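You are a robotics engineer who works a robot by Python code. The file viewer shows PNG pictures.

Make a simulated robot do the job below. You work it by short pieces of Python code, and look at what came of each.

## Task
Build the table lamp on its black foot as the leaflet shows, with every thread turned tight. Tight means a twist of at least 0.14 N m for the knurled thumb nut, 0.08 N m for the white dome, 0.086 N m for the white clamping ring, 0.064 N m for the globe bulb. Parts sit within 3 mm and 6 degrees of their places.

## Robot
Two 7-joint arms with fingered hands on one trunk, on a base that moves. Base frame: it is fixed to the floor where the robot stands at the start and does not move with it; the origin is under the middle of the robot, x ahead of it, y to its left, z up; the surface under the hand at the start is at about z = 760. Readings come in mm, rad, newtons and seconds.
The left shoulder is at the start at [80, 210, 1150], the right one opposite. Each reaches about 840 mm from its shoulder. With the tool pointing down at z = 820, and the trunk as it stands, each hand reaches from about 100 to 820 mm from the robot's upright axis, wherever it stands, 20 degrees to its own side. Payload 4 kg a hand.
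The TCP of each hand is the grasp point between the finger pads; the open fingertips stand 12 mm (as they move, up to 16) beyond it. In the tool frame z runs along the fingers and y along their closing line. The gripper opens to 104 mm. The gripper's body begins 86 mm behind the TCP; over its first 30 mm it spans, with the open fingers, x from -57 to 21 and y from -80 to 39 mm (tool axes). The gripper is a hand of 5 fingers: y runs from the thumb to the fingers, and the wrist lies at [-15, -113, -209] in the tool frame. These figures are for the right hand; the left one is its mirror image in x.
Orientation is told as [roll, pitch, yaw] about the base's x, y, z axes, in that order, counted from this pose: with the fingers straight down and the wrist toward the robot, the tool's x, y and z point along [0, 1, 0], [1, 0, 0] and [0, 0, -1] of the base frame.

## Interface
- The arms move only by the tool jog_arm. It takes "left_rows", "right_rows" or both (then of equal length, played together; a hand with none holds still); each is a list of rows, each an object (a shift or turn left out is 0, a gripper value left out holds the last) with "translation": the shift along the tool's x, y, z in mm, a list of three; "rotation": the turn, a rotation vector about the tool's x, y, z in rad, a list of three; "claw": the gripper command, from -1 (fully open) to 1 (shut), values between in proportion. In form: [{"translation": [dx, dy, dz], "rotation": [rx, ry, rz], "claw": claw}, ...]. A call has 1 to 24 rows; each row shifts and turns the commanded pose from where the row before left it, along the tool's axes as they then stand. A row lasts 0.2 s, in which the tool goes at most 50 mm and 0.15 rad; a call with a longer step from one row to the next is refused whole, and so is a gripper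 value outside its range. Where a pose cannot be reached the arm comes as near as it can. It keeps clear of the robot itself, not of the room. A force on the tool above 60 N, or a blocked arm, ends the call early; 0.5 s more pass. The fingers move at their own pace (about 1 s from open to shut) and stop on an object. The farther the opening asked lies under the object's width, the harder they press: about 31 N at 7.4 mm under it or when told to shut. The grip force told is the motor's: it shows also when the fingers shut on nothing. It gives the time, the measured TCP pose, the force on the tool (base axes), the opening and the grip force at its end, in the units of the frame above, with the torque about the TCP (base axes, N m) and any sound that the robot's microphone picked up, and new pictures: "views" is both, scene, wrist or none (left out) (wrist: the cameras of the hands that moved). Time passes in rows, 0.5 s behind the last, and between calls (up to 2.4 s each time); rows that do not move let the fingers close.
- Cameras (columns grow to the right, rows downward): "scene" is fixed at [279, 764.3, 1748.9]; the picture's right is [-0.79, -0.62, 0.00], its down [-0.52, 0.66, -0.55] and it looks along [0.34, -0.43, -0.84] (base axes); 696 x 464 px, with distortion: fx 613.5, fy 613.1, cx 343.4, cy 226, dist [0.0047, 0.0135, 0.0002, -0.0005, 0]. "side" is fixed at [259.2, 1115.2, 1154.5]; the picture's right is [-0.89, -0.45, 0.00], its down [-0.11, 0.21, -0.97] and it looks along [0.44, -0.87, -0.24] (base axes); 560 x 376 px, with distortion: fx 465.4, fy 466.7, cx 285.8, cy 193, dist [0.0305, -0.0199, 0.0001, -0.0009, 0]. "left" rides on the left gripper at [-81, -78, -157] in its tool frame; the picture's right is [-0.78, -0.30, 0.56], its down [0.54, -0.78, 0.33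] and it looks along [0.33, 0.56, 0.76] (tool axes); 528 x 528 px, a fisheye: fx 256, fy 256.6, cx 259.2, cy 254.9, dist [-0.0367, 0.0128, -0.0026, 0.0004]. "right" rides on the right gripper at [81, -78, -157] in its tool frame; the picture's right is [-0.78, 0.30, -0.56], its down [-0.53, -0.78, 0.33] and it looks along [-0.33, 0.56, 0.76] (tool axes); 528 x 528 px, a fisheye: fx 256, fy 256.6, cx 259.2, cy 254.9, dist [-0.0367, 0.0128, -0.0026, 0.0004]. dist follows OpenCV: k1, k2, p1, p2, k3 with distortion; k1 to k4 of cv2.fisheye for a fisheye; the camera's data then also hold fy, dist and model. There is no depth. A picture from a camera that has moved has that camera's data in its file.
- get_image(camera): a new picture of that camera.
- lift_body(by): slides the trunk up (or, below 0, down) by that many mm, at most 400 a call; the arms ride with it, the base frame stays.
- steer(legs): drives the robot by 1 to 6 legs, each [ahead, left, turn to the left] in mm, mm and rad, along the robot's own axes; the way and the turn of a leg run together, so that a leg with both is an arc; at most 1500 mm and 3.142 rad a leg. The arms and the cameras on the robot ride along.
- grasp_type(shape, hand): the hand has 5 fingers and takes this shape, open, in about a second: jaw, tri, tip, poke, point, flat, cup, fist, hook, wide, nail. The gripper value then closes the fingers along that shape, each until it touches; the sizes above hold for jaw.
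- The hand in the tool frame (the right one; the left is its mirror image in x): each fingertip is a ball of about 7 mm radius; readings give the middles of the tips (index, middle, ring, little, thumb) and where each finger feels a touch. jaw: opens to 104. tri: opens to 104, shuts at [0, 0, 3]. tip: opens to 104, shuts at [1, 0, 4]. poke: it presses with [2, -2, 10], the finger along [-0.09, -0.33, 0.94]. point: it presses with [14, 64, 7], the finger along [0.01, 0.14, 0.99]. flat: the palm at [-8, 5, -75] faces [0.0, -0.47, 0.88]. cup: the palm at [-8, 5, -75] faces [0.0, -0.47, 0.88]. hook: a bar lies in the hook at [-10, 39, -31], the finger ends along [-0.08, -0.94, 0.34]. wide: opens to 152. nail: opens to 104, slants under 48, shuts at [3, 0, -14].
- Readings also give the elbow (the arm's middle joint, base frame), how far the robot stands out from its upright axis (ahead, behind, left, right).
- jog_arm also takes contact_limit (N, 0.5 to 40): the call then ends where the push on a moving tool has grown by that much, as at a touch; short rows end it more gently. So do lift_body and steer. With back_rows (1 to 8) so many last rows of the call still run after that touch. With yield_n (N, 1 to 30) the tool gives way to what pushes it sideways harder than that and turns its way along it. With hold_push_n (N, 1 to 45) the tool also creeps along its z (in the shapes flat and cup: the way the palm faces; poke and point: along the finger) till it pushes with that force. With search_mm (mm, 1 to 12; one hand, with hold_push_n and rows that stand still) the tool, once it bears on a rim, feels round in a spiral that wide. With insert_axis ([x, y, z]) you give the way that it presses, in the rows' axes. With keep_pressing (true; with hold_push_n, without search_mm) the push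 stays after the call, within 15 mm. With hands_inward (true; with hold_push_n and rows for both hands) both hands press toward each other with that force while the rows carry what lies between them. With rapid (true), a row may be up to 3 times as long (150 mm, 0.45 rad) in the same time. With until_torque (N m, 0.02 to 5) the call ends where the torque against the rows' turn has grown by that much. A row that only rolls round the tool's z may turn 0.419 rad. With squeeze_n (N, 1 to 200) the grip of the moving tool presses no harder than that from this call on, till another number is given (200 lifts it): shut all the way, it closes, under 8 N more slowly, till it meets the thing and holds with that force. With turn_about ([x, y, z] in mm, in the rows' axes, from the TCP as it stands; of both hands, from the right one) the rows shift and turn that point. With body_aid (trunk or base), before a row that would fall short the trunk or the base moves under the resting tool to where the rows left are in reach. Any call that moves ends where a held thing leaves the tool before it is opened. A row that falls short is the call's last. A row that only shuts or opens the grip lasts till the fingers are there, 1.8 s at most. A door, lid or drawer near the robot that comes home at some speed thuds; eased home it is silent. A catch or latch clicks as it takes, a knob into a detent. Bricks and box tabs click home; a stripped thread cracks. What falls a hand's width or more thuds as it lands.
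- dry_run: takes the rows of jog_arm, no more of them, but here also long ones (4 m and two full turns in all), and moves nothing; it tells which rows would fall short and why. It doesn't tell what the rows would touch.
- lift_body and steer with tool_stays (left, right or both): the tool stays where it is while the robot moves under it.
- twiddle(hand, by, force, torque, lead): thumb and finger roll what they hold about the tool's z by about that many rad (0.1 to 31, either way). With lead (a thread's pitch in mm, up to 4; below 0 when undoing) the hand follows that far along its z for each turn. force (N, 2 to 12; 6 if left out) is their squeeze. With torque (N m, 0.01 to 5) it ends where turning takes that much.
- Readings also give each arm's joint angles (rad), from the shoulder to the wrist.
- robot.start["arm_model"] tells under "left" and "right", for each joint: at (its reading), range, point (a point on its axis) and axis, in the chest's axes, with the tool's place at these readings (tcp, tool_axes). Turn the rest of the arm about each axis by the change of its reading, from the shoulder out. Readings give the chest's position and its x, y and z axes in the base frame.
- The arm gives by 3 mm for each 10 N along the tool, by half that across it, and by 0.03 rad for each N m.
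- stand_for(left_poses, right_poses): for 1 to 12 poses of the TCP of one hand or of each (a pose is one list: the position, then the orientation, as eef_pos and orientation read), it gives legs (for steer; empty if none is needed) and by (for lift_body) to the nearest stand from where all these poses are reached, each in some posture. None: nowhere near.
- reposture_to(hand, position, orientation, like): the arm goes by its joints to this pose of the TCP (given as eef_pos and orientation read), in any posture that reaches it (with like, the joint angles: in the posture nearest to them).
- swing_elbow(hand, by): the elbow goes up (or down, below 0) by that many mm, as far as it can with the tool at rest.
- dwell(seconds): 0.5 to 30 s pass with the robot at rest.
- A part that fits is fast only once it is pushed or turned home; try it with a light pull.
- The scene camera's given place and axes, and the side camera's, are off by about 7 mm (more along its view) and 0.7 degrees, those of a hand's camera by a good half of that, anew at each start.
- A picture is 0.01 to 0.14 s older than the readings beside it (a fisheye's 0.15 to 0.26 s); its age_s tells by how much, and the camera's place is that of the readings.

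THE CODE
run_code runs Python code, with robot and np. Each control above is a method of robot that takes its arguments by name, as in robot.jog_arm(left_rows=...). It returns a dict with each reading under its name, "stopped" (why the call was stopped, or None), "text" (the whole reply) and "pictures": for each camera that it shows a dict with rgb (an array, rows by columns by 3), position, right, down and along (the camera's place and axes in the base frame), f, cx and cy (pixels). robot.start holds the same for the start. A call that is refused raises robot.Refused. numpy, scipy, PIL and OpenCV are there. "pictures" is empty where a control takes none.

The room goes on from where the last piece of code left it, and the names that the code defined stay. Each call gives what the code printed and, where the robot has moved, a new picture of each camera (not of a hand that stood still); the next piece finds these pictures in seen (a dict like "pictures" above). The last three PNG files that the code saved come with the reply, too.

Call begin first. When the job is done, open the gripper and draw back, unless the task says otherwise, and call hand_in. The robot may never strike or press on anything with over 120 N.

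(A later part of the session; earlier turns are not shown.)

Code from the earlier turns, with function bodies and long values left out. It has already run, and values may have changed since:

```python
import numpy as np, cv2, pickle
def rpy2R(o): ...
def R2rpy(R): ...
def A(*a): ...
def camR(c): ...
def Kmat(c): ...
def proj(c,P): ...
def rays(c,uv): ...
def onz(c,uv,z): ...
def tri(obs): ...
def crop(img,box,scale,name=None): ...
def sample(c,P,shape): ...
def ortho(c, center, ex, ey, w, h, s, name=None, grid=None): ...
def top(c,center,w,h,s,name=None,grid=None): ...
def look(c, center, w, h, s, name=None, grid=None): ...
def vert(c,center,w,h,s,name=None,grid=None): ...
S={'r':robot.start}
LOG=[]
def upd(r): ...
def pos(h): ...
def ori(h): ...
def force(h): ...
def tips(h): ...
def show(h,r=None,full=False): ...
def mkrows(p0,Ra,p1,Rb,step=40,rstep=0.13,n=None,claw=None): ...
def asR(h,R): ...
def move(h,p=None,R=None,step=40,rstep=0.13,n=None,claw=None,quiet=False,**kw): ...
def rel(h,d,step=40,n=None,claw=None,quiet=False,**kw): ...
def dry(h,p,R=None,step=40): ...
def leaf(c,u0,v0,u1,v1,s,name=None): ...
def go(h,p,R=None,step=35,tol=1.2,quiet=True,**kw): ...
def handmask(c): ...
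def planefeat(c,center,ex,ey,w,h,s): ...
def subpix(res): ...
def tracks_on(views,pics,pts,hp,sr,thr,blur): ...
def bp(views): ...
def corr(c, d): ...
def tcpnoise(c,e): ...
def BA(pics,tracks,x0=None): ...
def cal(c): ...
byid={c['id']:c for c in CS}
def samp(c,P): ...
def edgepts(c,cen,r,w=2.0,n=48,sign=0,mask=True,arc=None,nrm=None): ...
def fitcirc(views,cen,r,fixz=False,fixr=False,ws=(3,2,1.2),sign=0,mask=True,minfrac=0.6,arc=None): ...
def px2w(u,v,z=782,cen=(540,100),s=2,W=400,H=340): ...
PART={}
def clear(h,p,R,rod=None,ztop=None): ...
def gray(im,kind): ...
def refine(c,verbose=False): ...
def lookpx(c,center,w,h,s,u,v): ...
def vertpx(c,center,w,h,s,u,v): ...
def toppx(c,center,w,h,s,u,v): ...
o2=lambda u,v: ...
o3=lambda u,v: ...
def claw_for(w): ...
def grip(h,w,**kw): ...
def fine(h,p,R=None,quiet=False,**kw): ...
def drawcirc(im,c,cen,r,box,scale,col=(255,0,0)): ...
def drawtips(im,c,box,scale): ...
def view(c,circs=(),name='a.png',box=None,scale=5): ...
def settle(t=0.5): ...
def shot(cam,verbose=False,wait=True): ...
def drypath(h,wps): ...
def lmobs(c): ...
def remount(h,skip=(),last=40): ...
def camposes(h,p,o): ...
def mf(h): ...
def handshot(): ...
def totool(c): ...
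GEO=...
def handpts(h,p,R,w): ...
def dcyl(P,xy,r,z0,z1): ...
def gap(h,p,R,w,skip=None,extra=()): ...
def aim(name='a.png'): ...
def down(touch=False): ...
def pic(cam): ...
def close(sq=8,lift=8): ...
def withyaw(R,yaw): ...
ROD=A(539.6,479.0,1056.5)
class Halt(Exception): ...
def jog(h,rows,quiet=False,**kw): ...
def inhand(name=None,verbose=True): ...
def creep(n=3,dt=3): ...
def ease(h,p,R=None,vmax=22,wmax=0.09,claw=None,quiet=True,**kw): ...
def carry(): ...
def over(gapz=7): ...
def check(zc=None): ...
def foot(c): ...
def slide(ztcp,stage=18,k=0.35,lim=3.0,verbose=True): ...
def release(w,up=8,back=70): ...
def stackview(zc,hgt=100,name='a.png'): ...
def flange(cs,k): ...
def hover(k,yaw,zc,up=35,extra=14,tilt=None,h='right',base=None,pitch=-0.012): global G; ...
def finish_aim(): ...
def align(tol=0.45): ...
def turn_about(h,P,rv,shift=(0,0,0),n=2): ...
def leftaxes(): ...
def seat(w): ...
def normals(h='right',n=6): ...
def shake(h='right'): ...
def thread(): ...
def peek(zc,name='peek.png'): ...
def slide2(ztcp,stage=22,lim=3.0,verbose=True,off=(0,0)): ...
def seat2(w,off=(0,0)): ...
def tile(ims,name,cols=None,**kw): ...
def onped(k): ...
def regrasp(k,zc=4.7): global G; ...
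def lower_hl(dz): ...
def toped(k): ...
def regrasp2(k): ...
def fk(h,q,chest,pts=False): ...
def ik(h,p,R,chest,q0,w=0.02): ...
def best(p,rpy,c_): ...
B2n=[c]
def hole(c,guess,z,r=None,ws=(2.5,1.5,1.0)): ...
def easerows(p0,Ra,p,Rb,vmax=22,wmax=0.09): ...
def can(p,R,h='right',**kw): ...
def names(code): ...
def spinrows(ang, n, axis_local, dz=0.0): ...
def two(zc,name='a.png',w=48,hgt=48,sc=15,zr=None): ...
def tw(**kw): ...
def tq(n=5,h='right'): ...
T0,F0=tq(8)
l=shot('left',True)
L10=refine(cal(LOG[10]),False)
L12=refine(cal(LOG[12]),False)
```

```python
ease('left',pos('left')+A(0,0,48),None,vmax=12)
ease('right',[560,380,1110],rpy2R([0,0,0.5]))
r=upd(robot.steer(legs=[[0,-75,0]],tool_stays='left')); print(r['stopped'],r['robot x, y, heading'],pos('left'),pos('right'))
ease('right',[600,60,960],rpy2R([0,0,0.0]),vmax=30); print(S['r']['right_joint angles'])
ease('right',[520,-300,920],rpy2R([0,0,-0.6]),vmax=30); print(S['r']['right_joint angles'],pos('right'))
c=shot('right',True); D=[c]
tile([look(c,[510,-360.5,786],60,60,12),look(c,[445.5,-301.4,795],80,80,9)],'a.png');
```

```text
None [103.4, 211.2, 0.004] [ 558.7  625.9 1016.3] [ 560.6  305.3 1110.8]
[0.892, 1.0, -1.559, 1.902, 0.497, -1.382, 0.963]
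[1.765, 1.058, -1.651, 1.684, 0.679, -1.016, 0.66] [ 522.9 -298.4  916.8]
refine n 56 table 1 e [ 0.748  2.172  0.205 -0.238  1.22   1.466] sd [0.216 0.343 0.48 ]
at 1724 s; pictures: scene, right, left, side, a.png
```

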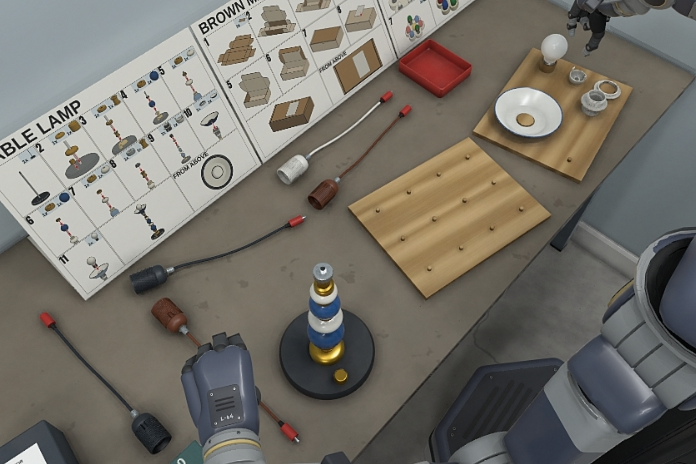

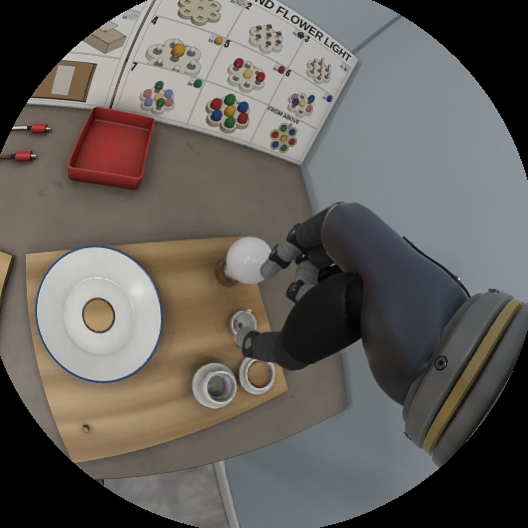

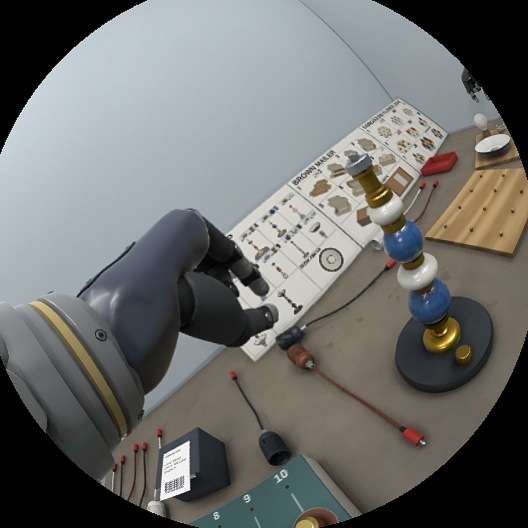

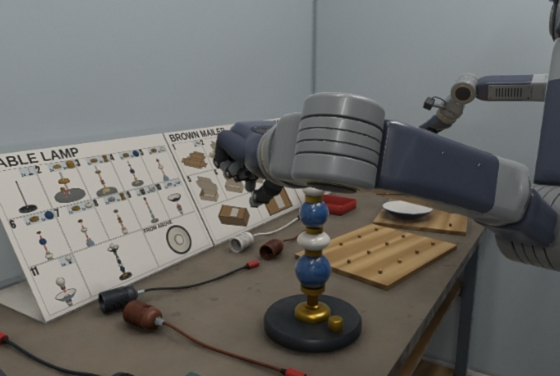

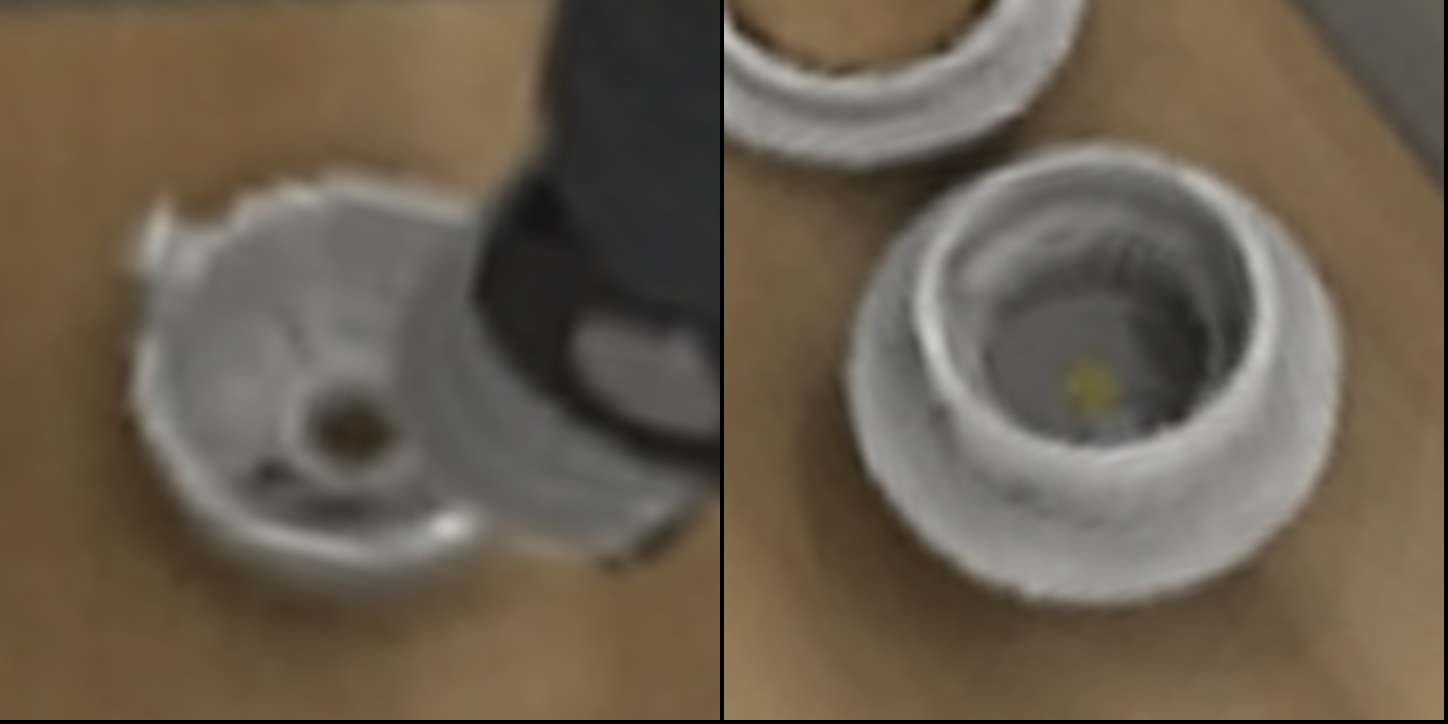

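```python
PART['bulb']=A(581,-357,832,29); GEO['bulb']=(30,90,'c'); GEO['ring']=(29.5,16,'c'); GEO['dome']=(19,17,'c'); PART['sock']=A(445.5,-301.4,814,18)
LEFTON={'sock','ring','bulb','dome'}
for y_ in (-1.2,-1.5,-1.8): print(y_,gap('right',A(510,-360.5,787),rpy2R([0,0,y_]),52,'dome'),gap('right',A(510,-360.5,830),rpy2R([0,0,y_]),52,'dome'))
ease('right',[510,-360.5,900],rpy2R([0,-0.012,-1.5]),claw=claw_for(52),vmax=14); D.append(shot('right',True)); print(S['r']['right_joint angles'])
ease('right',[510,-360.5,825],None,vmax=12); c=shot('right',True); D.append(c); print(S['r']['right_joint angles'])
tile([look(c,[510,-360.5,786],60,60,14),top(c,[510,-360.5,788.5],60,60,14,grid=5)],'a.png');
```

```text
-1.2 (np.float64(16.3), 'bulb') (np.float64(25.1), 'bulb')
-1.5 (np.float64(23.4), 'bulb') (np.float64(33.5), 'sock')
-1.8 (np.float64(14.2), 'bulb') (np.float64(27.1), 'bulb')
few landmarks 2
[1.504, 0.942, -1.464, 1.468, 0.283, -1.503, 1.445]
few landmarks 0
[1.482, 0.838, -1.534, 1.293, 0.183, -1.319, 1.51]
at 1732 s; pictures: scene, right, side, a.png
```

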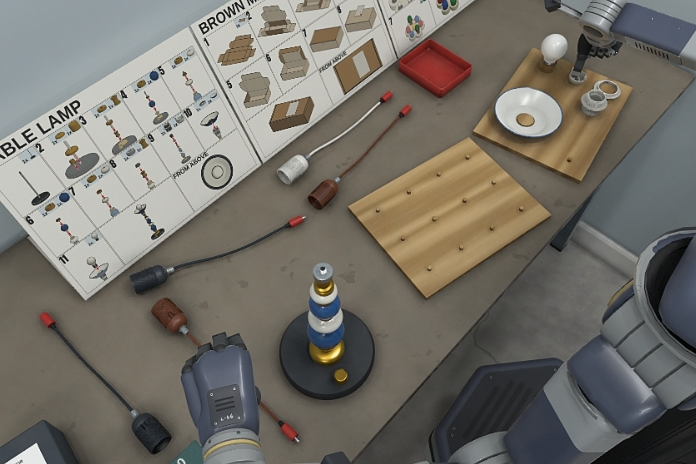

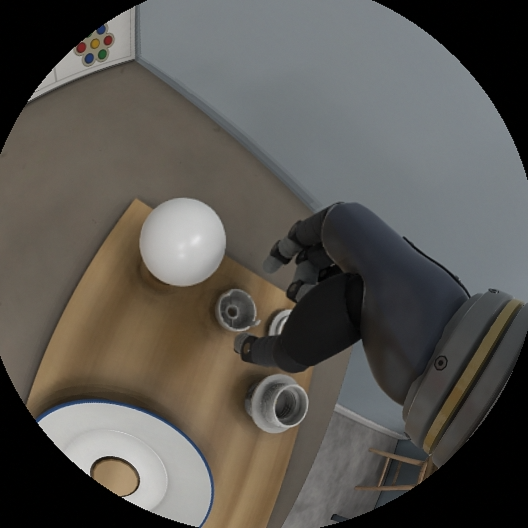

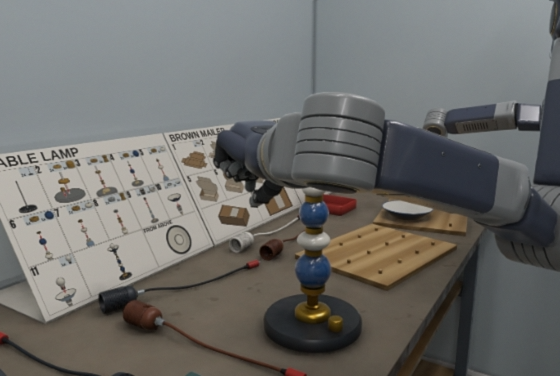

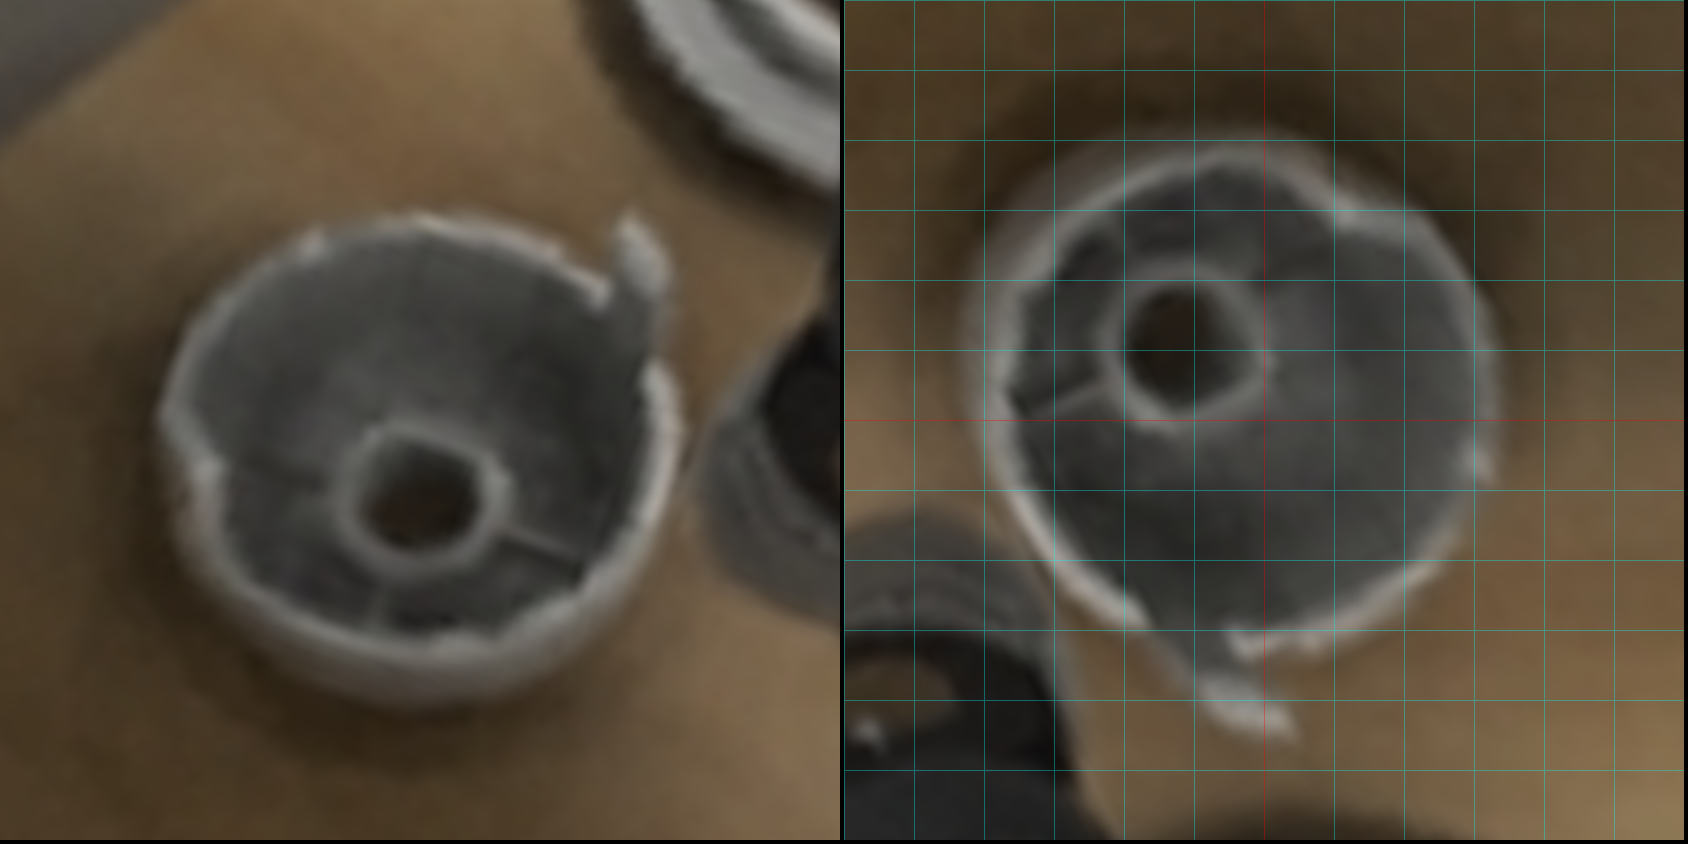

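```python
print(fitcirc(D,[511,-359.5,788.5],18.2,mask=True,minfrac=0.4), fitcirc([D[-1]],[511.5,-358.8,788.5],18.3,fixz=True,mask=False,minfrac=0.4), fitcirc([D[-1]],[511.5,-358.8,788.5],16.5,fixz=True,mask=False,minfrac=0.4,ws=(1.2,1.0)))
print(c['tp'],[np.round(v['position']) for v in D+[byid[i] for i in (2,3,4)]])
tile([vert(v,[511,-360,785],60,60,7,grid=5) for v in D+[byid[i] for i in (2,3,4)]+[B2n[2],B2n[3]]],'a.png',cols=4);
```

```text
(None, 0, 0) (array([ 511.678, -358.822,  788.5  ,   16.37 ]), 1, np.float64(0.16585423357428297)) (array([ 511.632, -358.833,  788.5  ,   16.39 ]), 1, np.float64(0.1872683846488652))
[ 512.688 -358.681  824.115] [array([ 504., -189., 1068.]), array([ 584., -274., 1049.]), array([ 586., -275.,  973.]), array([ 304., -302., 1095.]), array([ 353., -420.,  962.]), array([ 298., -308., 1013.])]
at 1732 s; pictures: a.png
```

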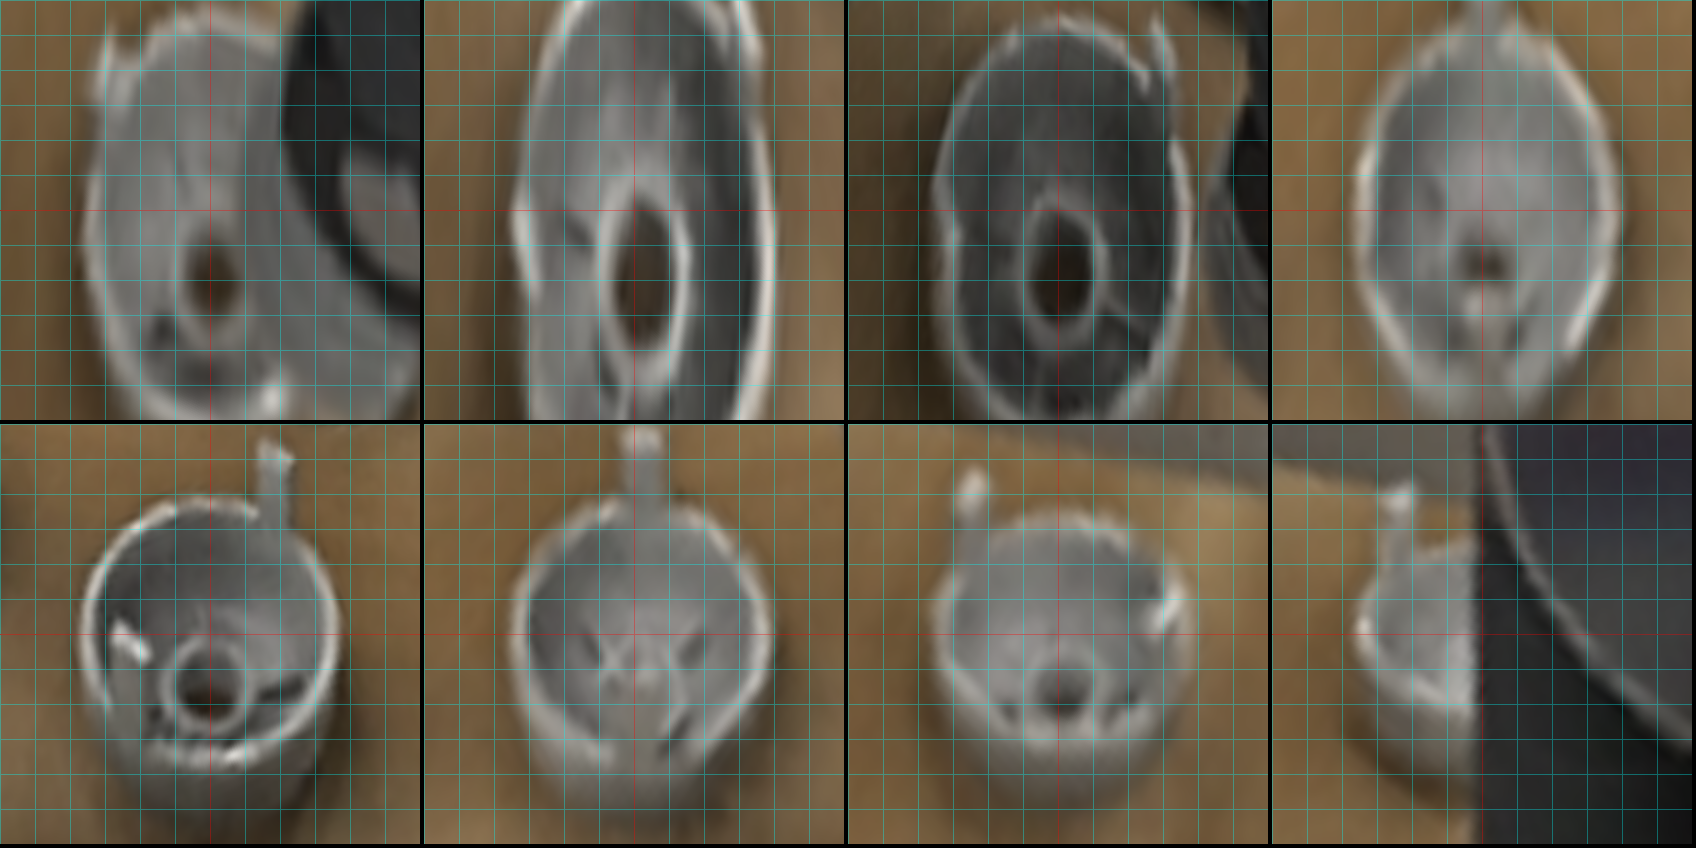

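```python
PART['dome']=A(511.6,-358.8,788,16.4); GEO['dome']=(18.3,16.3,'c')
G={'k':'dome','R':rpy2R([0,-0.012,-1.5]),'zc':12.3,'h':'right','ztop':788.0,'hh':16.3,'hr':16.4}
c=aim(); c=down(); finish_aim()
```

```text
few landmarks 0
hole [ 511.363 -359.095  788.      16.453] 0.13 vs [ 511.6 -358.8  788. ] to go [ -1.338  -0.244 -37.028] rot err [0.001 0.002 0.001]
few landmarks 0
hole [ 509.831 -360.279  788.      16.27 ] 0.12 vs [ 511.6 -358.8  788. ] to go [ 0.268 -0.116 -3.193] rot err [-0.     0.002  0.001]
right t 1735.4 pos [508.5, -360.8, 788.2] rpy [0.001, -0.014, -1.502] F [0.1, -0.2, 0.0] T [-0.01, -0.01, -0.02] open 50.9 grip 0.0 stop None
    {"right joints allow a turn about the tool's z of": [1.396, -1.047]}
few landmarks 0
hole [ 509.407 -360.25   788.      17.396] 0.19 vs [ 511.6 -358.8  788. ] to go [ 0.53  -2.045 -1.756] rot err [0.001 0.    0.002]
few landmarks 0
hole [ 510.035 -359.973  788.      16.495] 0.11 vs [ 511.6 -358.8  788. ] to go [0.24  2.313 0.866] rot err [ 0.002 -0.001  0.002]
at 1737 s; pictures: scene, right, side, a.png
```

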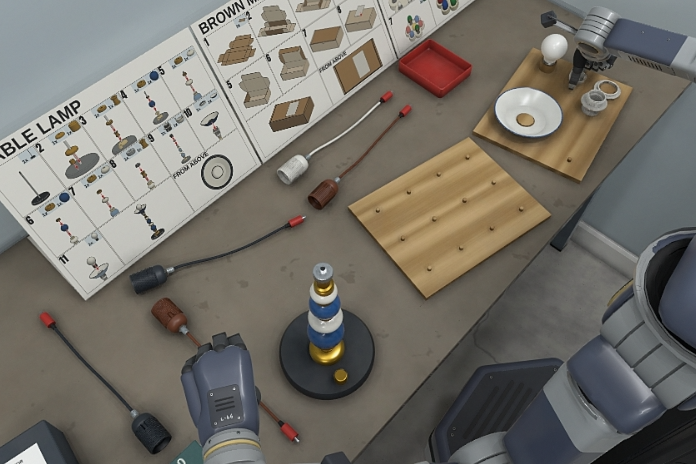

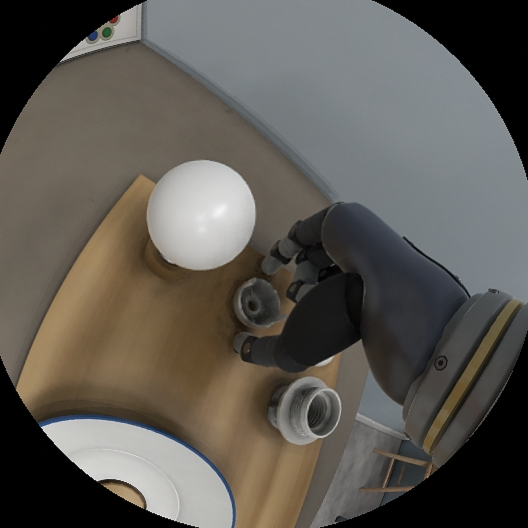

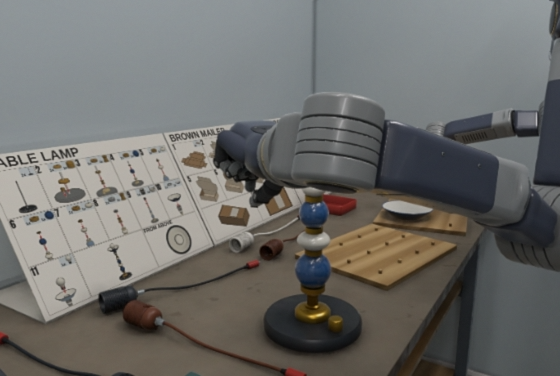

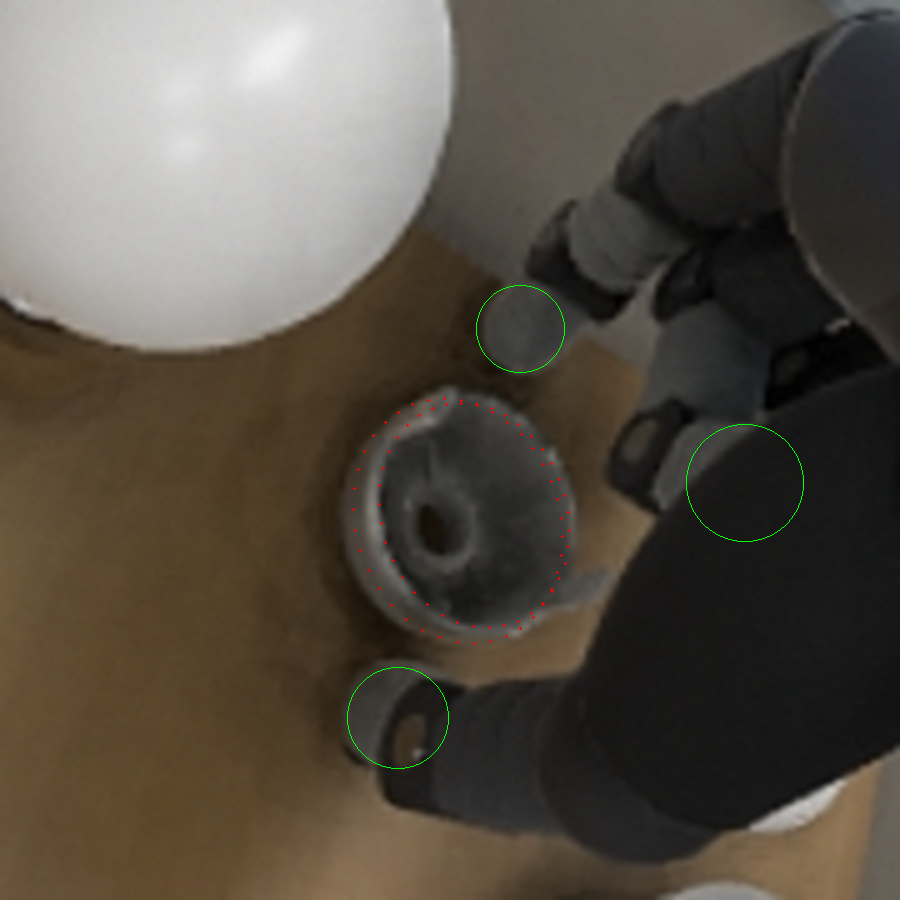

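```python
PART['dome'][:2]=(510,-360)
rel('right',[0.2,1.7,0.6],n=2,quiet=True); aim()
close(sq=7,lift=5); normals(n=5); shake(); ims=creep(2,2)
```

```text
few landmarks 0
hole [ 510.207 -360.943  788.      17.404] 0.25 vs [ 510. -360.  788.] to go [ 0.031 -1.042 -0.46 ] rot err [0.002 0.002 0.002]
right t 1739.7 pos [509.0, -361.0, 787.1] rpy [0.003, -0.014, -1.502] F [-0.2, 0.7, 0.3] T [0.02, 0.0, 0.02] open 32.1 grip 7.1 stop None
    {'left_mean force': [-0.08, -0.25, 0.1], 'right_mean force': [0.01, 0.16, -0.04], 'right_touch': [[1.2, 16.4, 2.8], None, None, None, [-1.7, -18.9, 2.2]], "right joints allow a turn about the tool's z of": [1.396, -1.047]}
closed: hole local [-0.416  0.819 -0.428] [ 509.794 -360.688  788.      17.634] [-0.01 -0.21  0.01] 6.7
lifted [ 508.9 -360.2  791.9] [ 0.   -0.15 -0.04] 32.0 7.1 [[0.8, 16.1, 2.6], None, None, None, [-1.3, -19.0, 1.6]]
t 1742.8 in hand [-1.112  0.452 -0.434] r 17.46 e 0.27 world [ 508.184 -359.899  792.863] tp [ 509.263 -359.377  792.425] open 32.0 6.8
touch [[1.1, 16.1, 2.8], [-1.0, -19.0, 2.2]] tips [[-0.9, 21.6, 4.2], [0.2, -25.3, 3.7]] contact minus centre, height [1.37 1.58]
    [0.13, 0.0, -0.08] [[0.6, 16.3, 3.2], None, None, None, [-0.6, -18.8, 1.6]]
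t 1749.3 in hand [-1.312 -0.126 -0.441] r 17.26 e 0.29 world [ 508.082 -358.817  792.729] tp [ 509.4   -358.859  792.29 ] open 32.0 7.3
    [0.05, -0.01, 0.32] [[0.9, 15.4, 3.3], None, None, None, [-1.4, -18.8, 1.8]]
t 1751.8 in hand [-0.512  0.835 -0.428] r 17.64 e 0.25 world [ 508.946 -359.73   792.734] tp [ 509.401 -358.868  792.295] open 32.0 6.5
at 1752 s; pictures: scene, right, side, a.png
```

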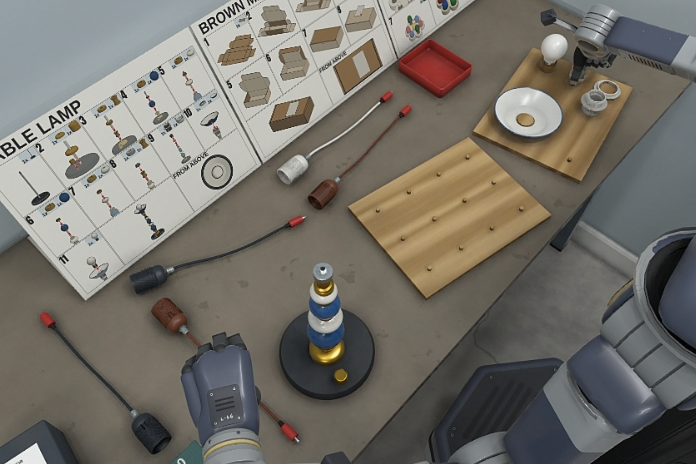

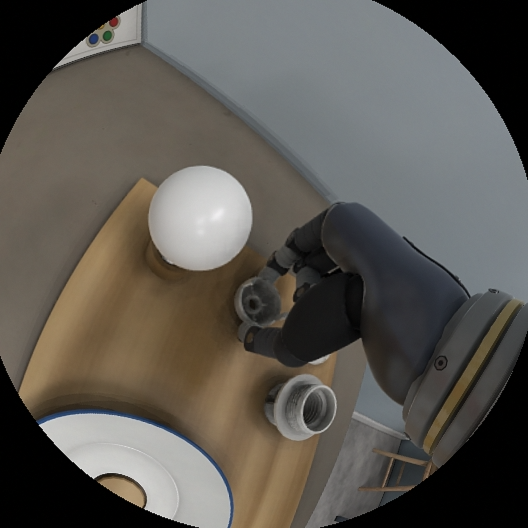

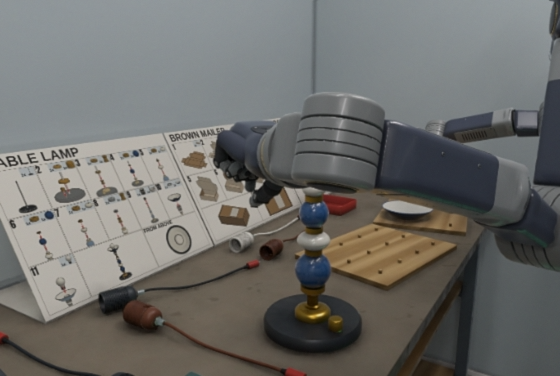

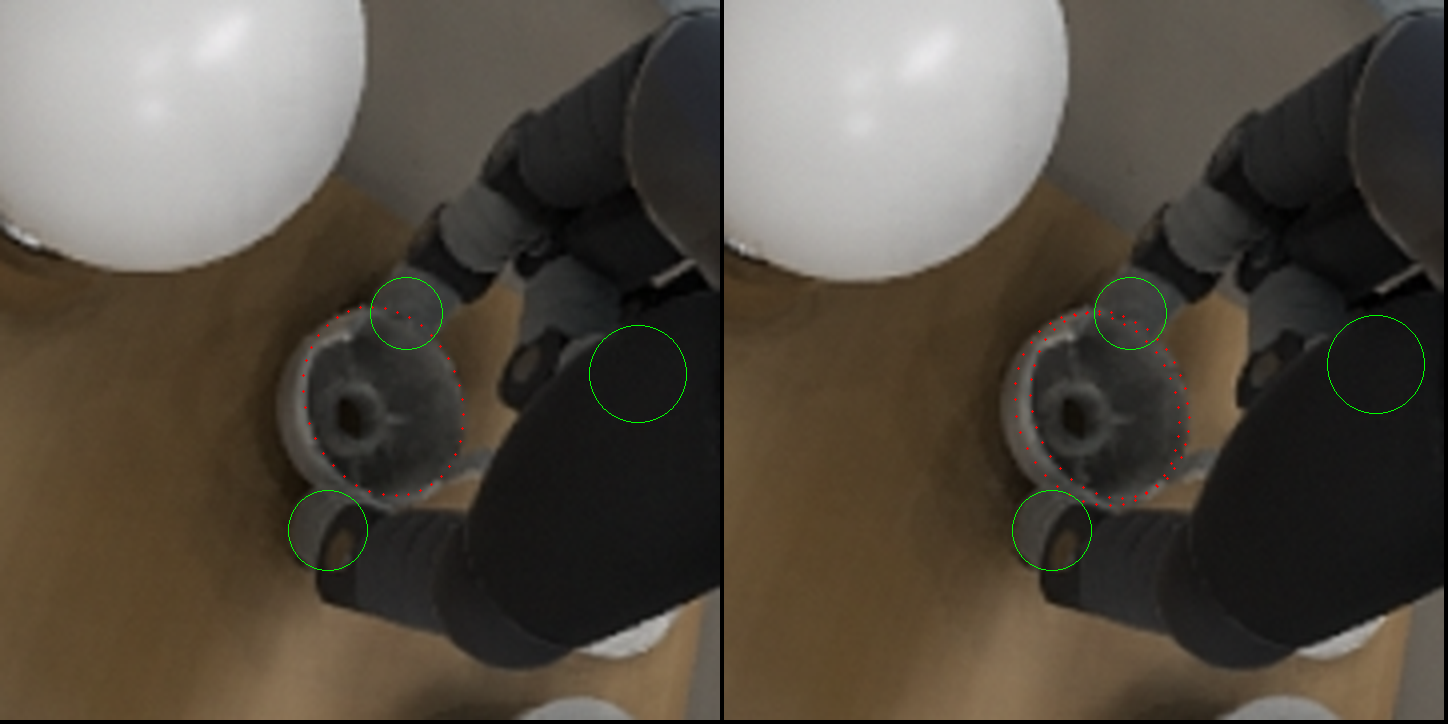

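```python
LEFTON.discard('dome'); RG=rpy2R([0.002,-0.013,0]); p=pos('right')
def look_in(): 
    c=shot('right'); G['c']=c; return crop(c,(195,235,325,365),5)
ease('right',[p[0]-3,p[1],890],None,vmax=12); i0=look_in()
ease('right',[570,-150,890],withyaw(RG,-0.6),vmax=20); print(S['r']['right_joint angles'])
ease('right',[600,110,880],withyaw(RG,0.1),vmax=22); print(S['r']['right_joint angles'])
ease('right',[560,340,890],withyaw(RG,0.65),vmax=22); i1=look_in()
ease('right',[535,385,1110],withyaw(RG,0.75),vmax=20); print(pos('right'),S['r']['right_joint angles'],S['r']['right_touch'])
ease('right',[ROD[0]+0.5,ROD[1]+1,1100],None,vmax=14); ease('right',[ROD[0]+0.5,ROD[1]+1,1080],None,vmax=6); i2=look_in()
tile([i0,i1,i2],'b.png'); two(1068,w=60,hgt=60,sc=13)
```

```text
[1.463, 0.892, -1.759, 1.813, 0.286, -1.25, 1.115]
[0.815, 0.862, -1.719, 1.742, 0.311, -1.171, 1.002]
[ 534.   384.6 1109. ] [-0.101, 1.395, -1.189, 1.545, 0.901, -1.475, 0.761] [[0.8, 16.0, 2.5], None, None, None, [-2.3, -18.8, 1.9]]
tp [ 540.428  478.854 1080.708] F [0.2, -0.36, -0.04] 31.9 6.6
at 1778 s; pictures: scene, right, side, b.png, a.png
```

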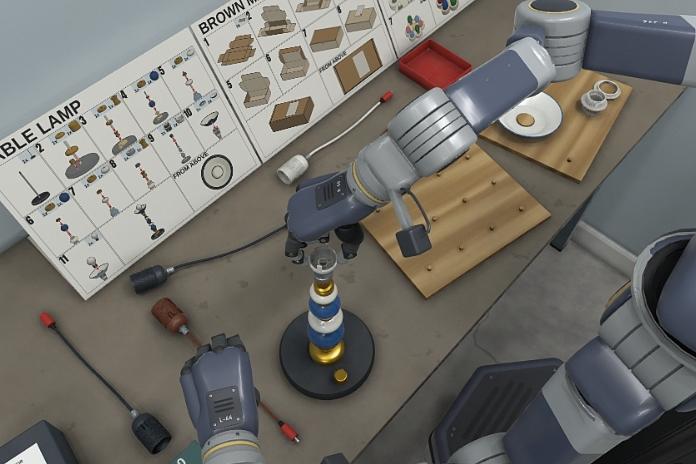

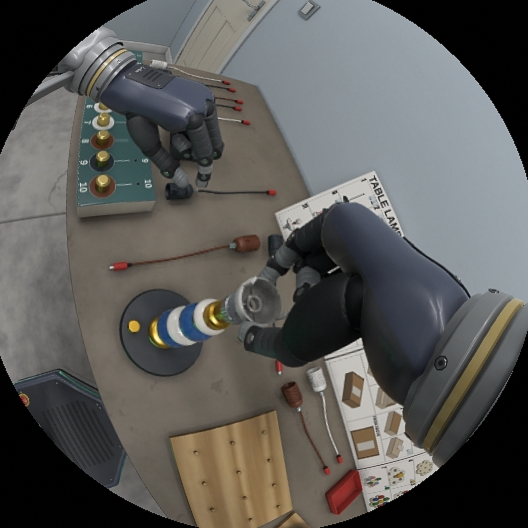

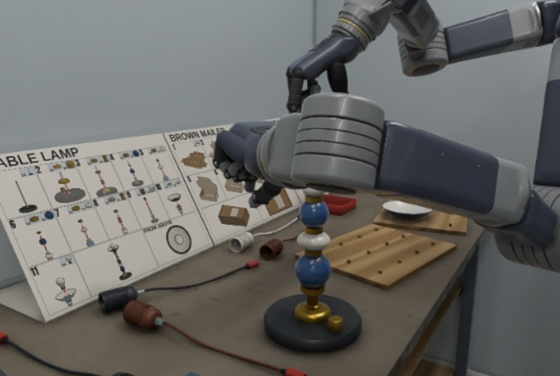

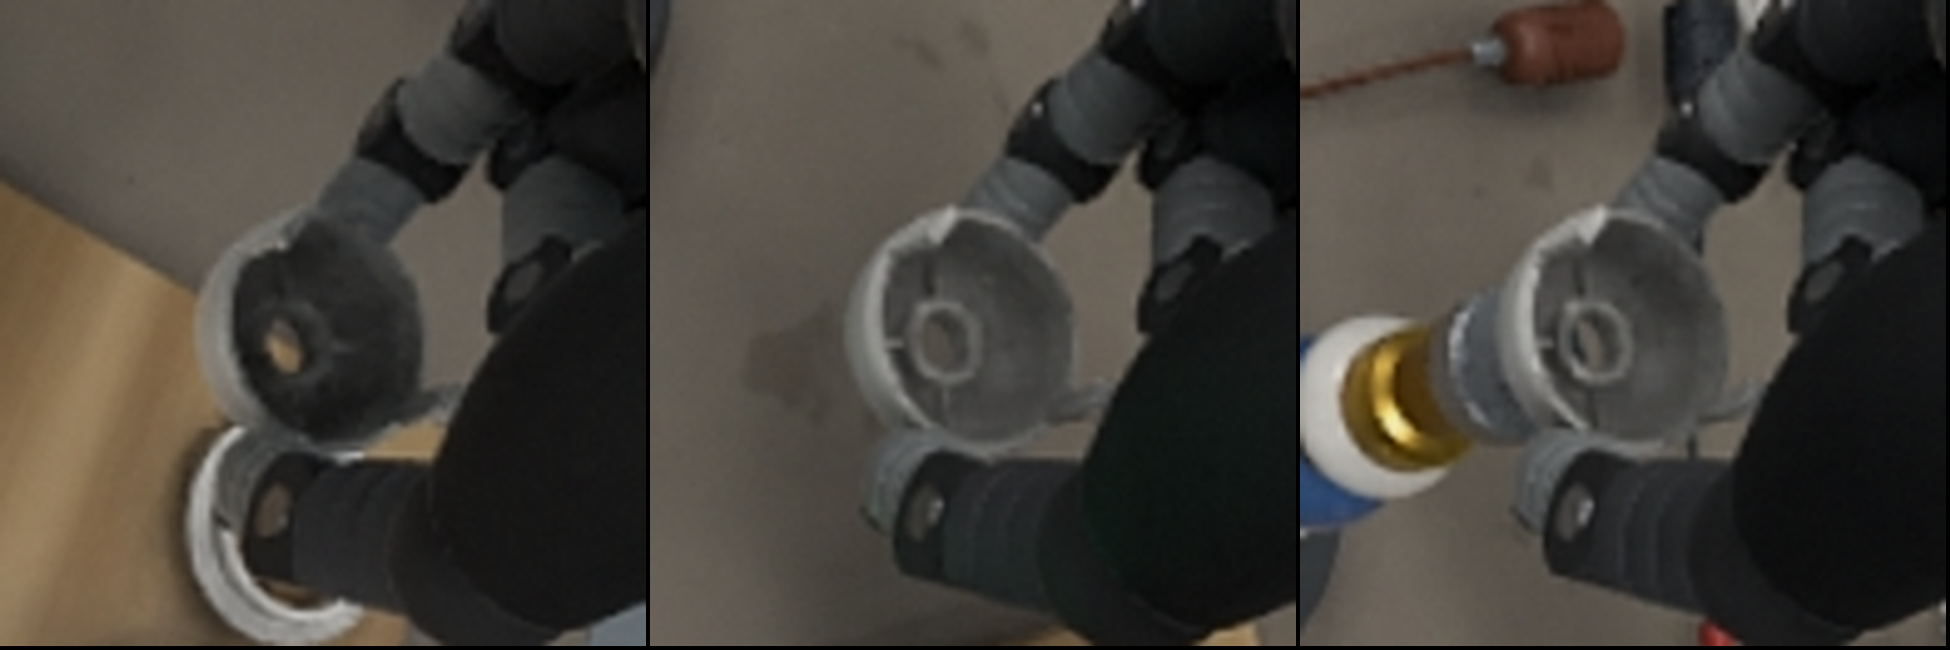

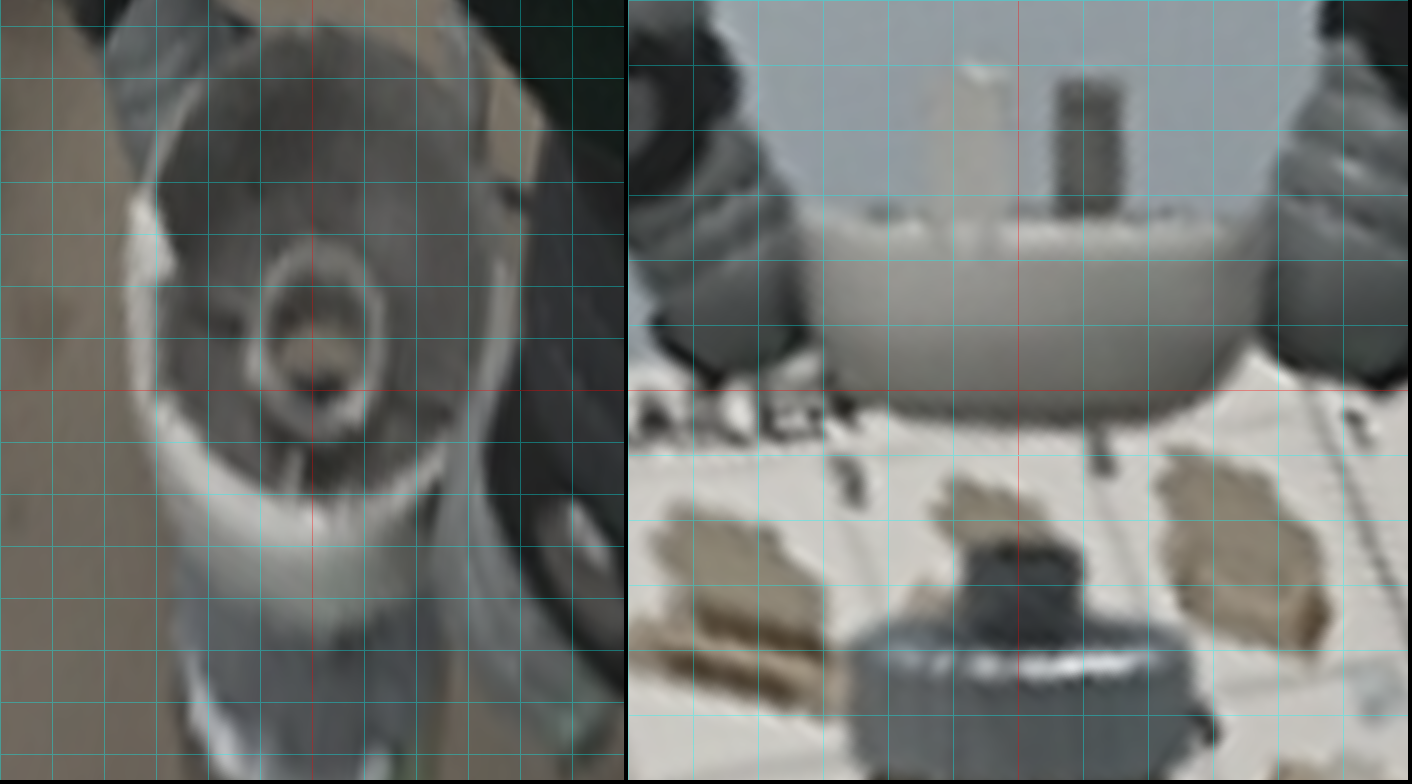

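```python
ease('right',pos('right')+A(0.4,0.85,-7),None,vmax=3); two(1064,w=60,hgt=60,sc=13)
```

```text
tp [ 540.949  479.855 1074.302] F [-0.11, 0.1, 0.21] 31.9 6.8
at 1780 s; pictures: scene, right, side, a.png
```

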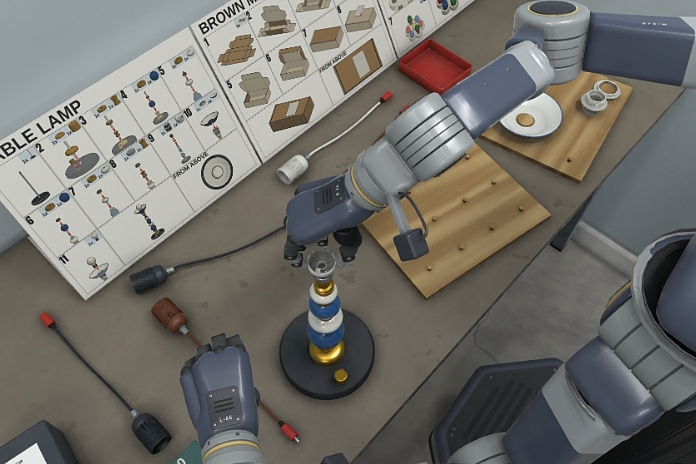

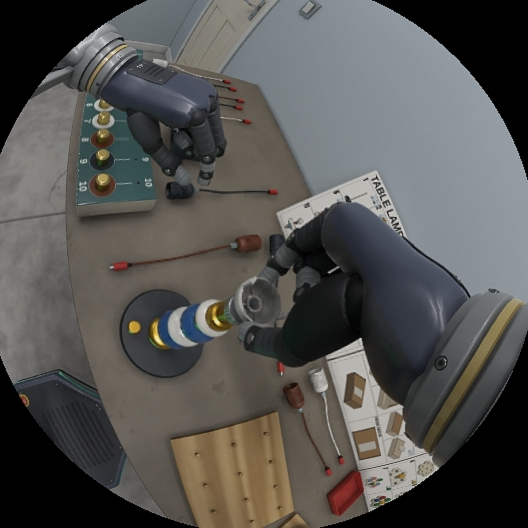

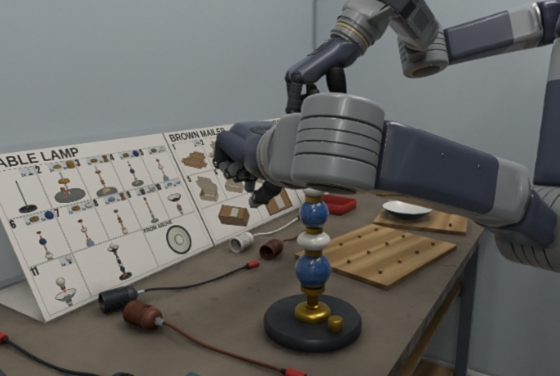

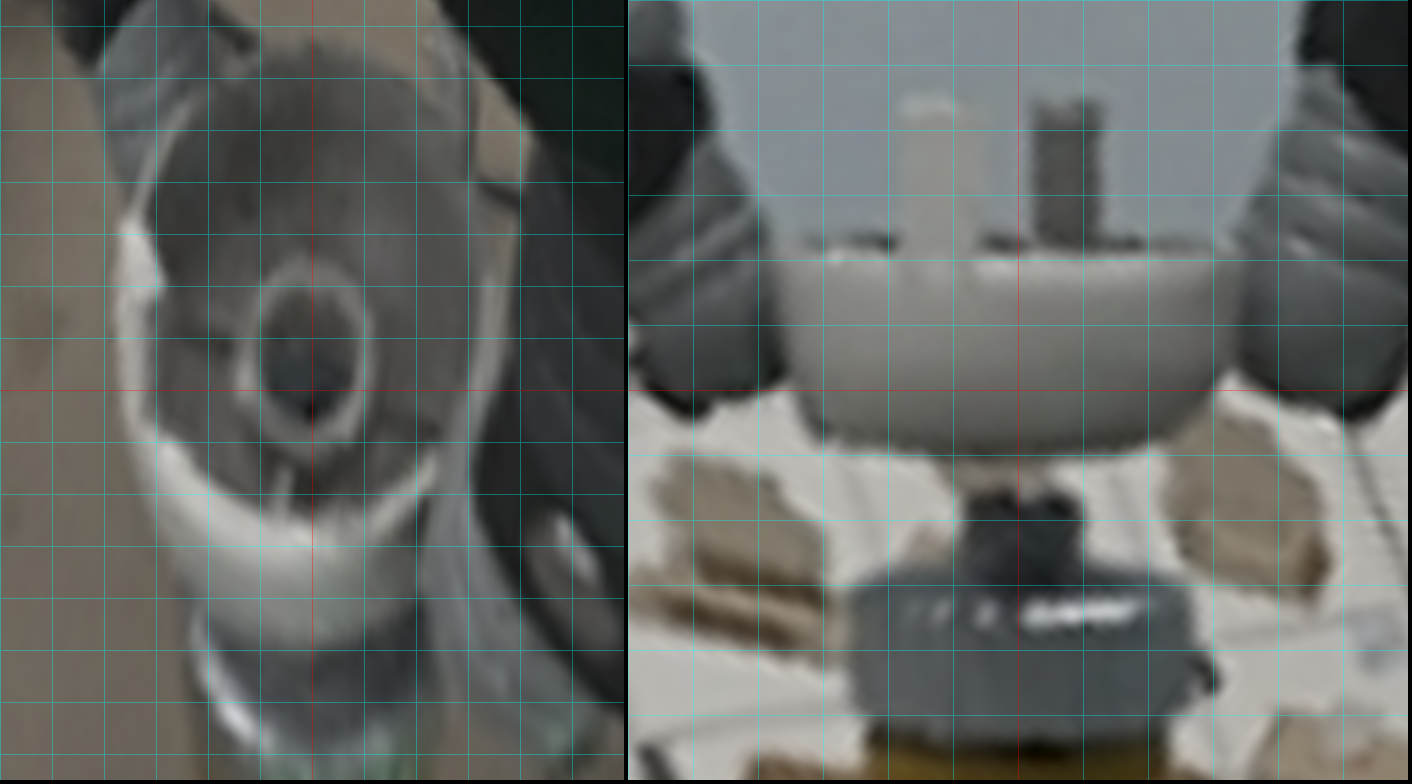

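```python
rel('right',[-0.75,-0.45,-0.5],n=2,quiet=True); two(1064,w=60,hgt=60,sc=13)
```

```text
tp [ 539.52   478.642 1074.22 ] F [0.03, -0.15, -0.02] 31.9 7.0
at 1781 s; pictures: scene, side, a.png
```

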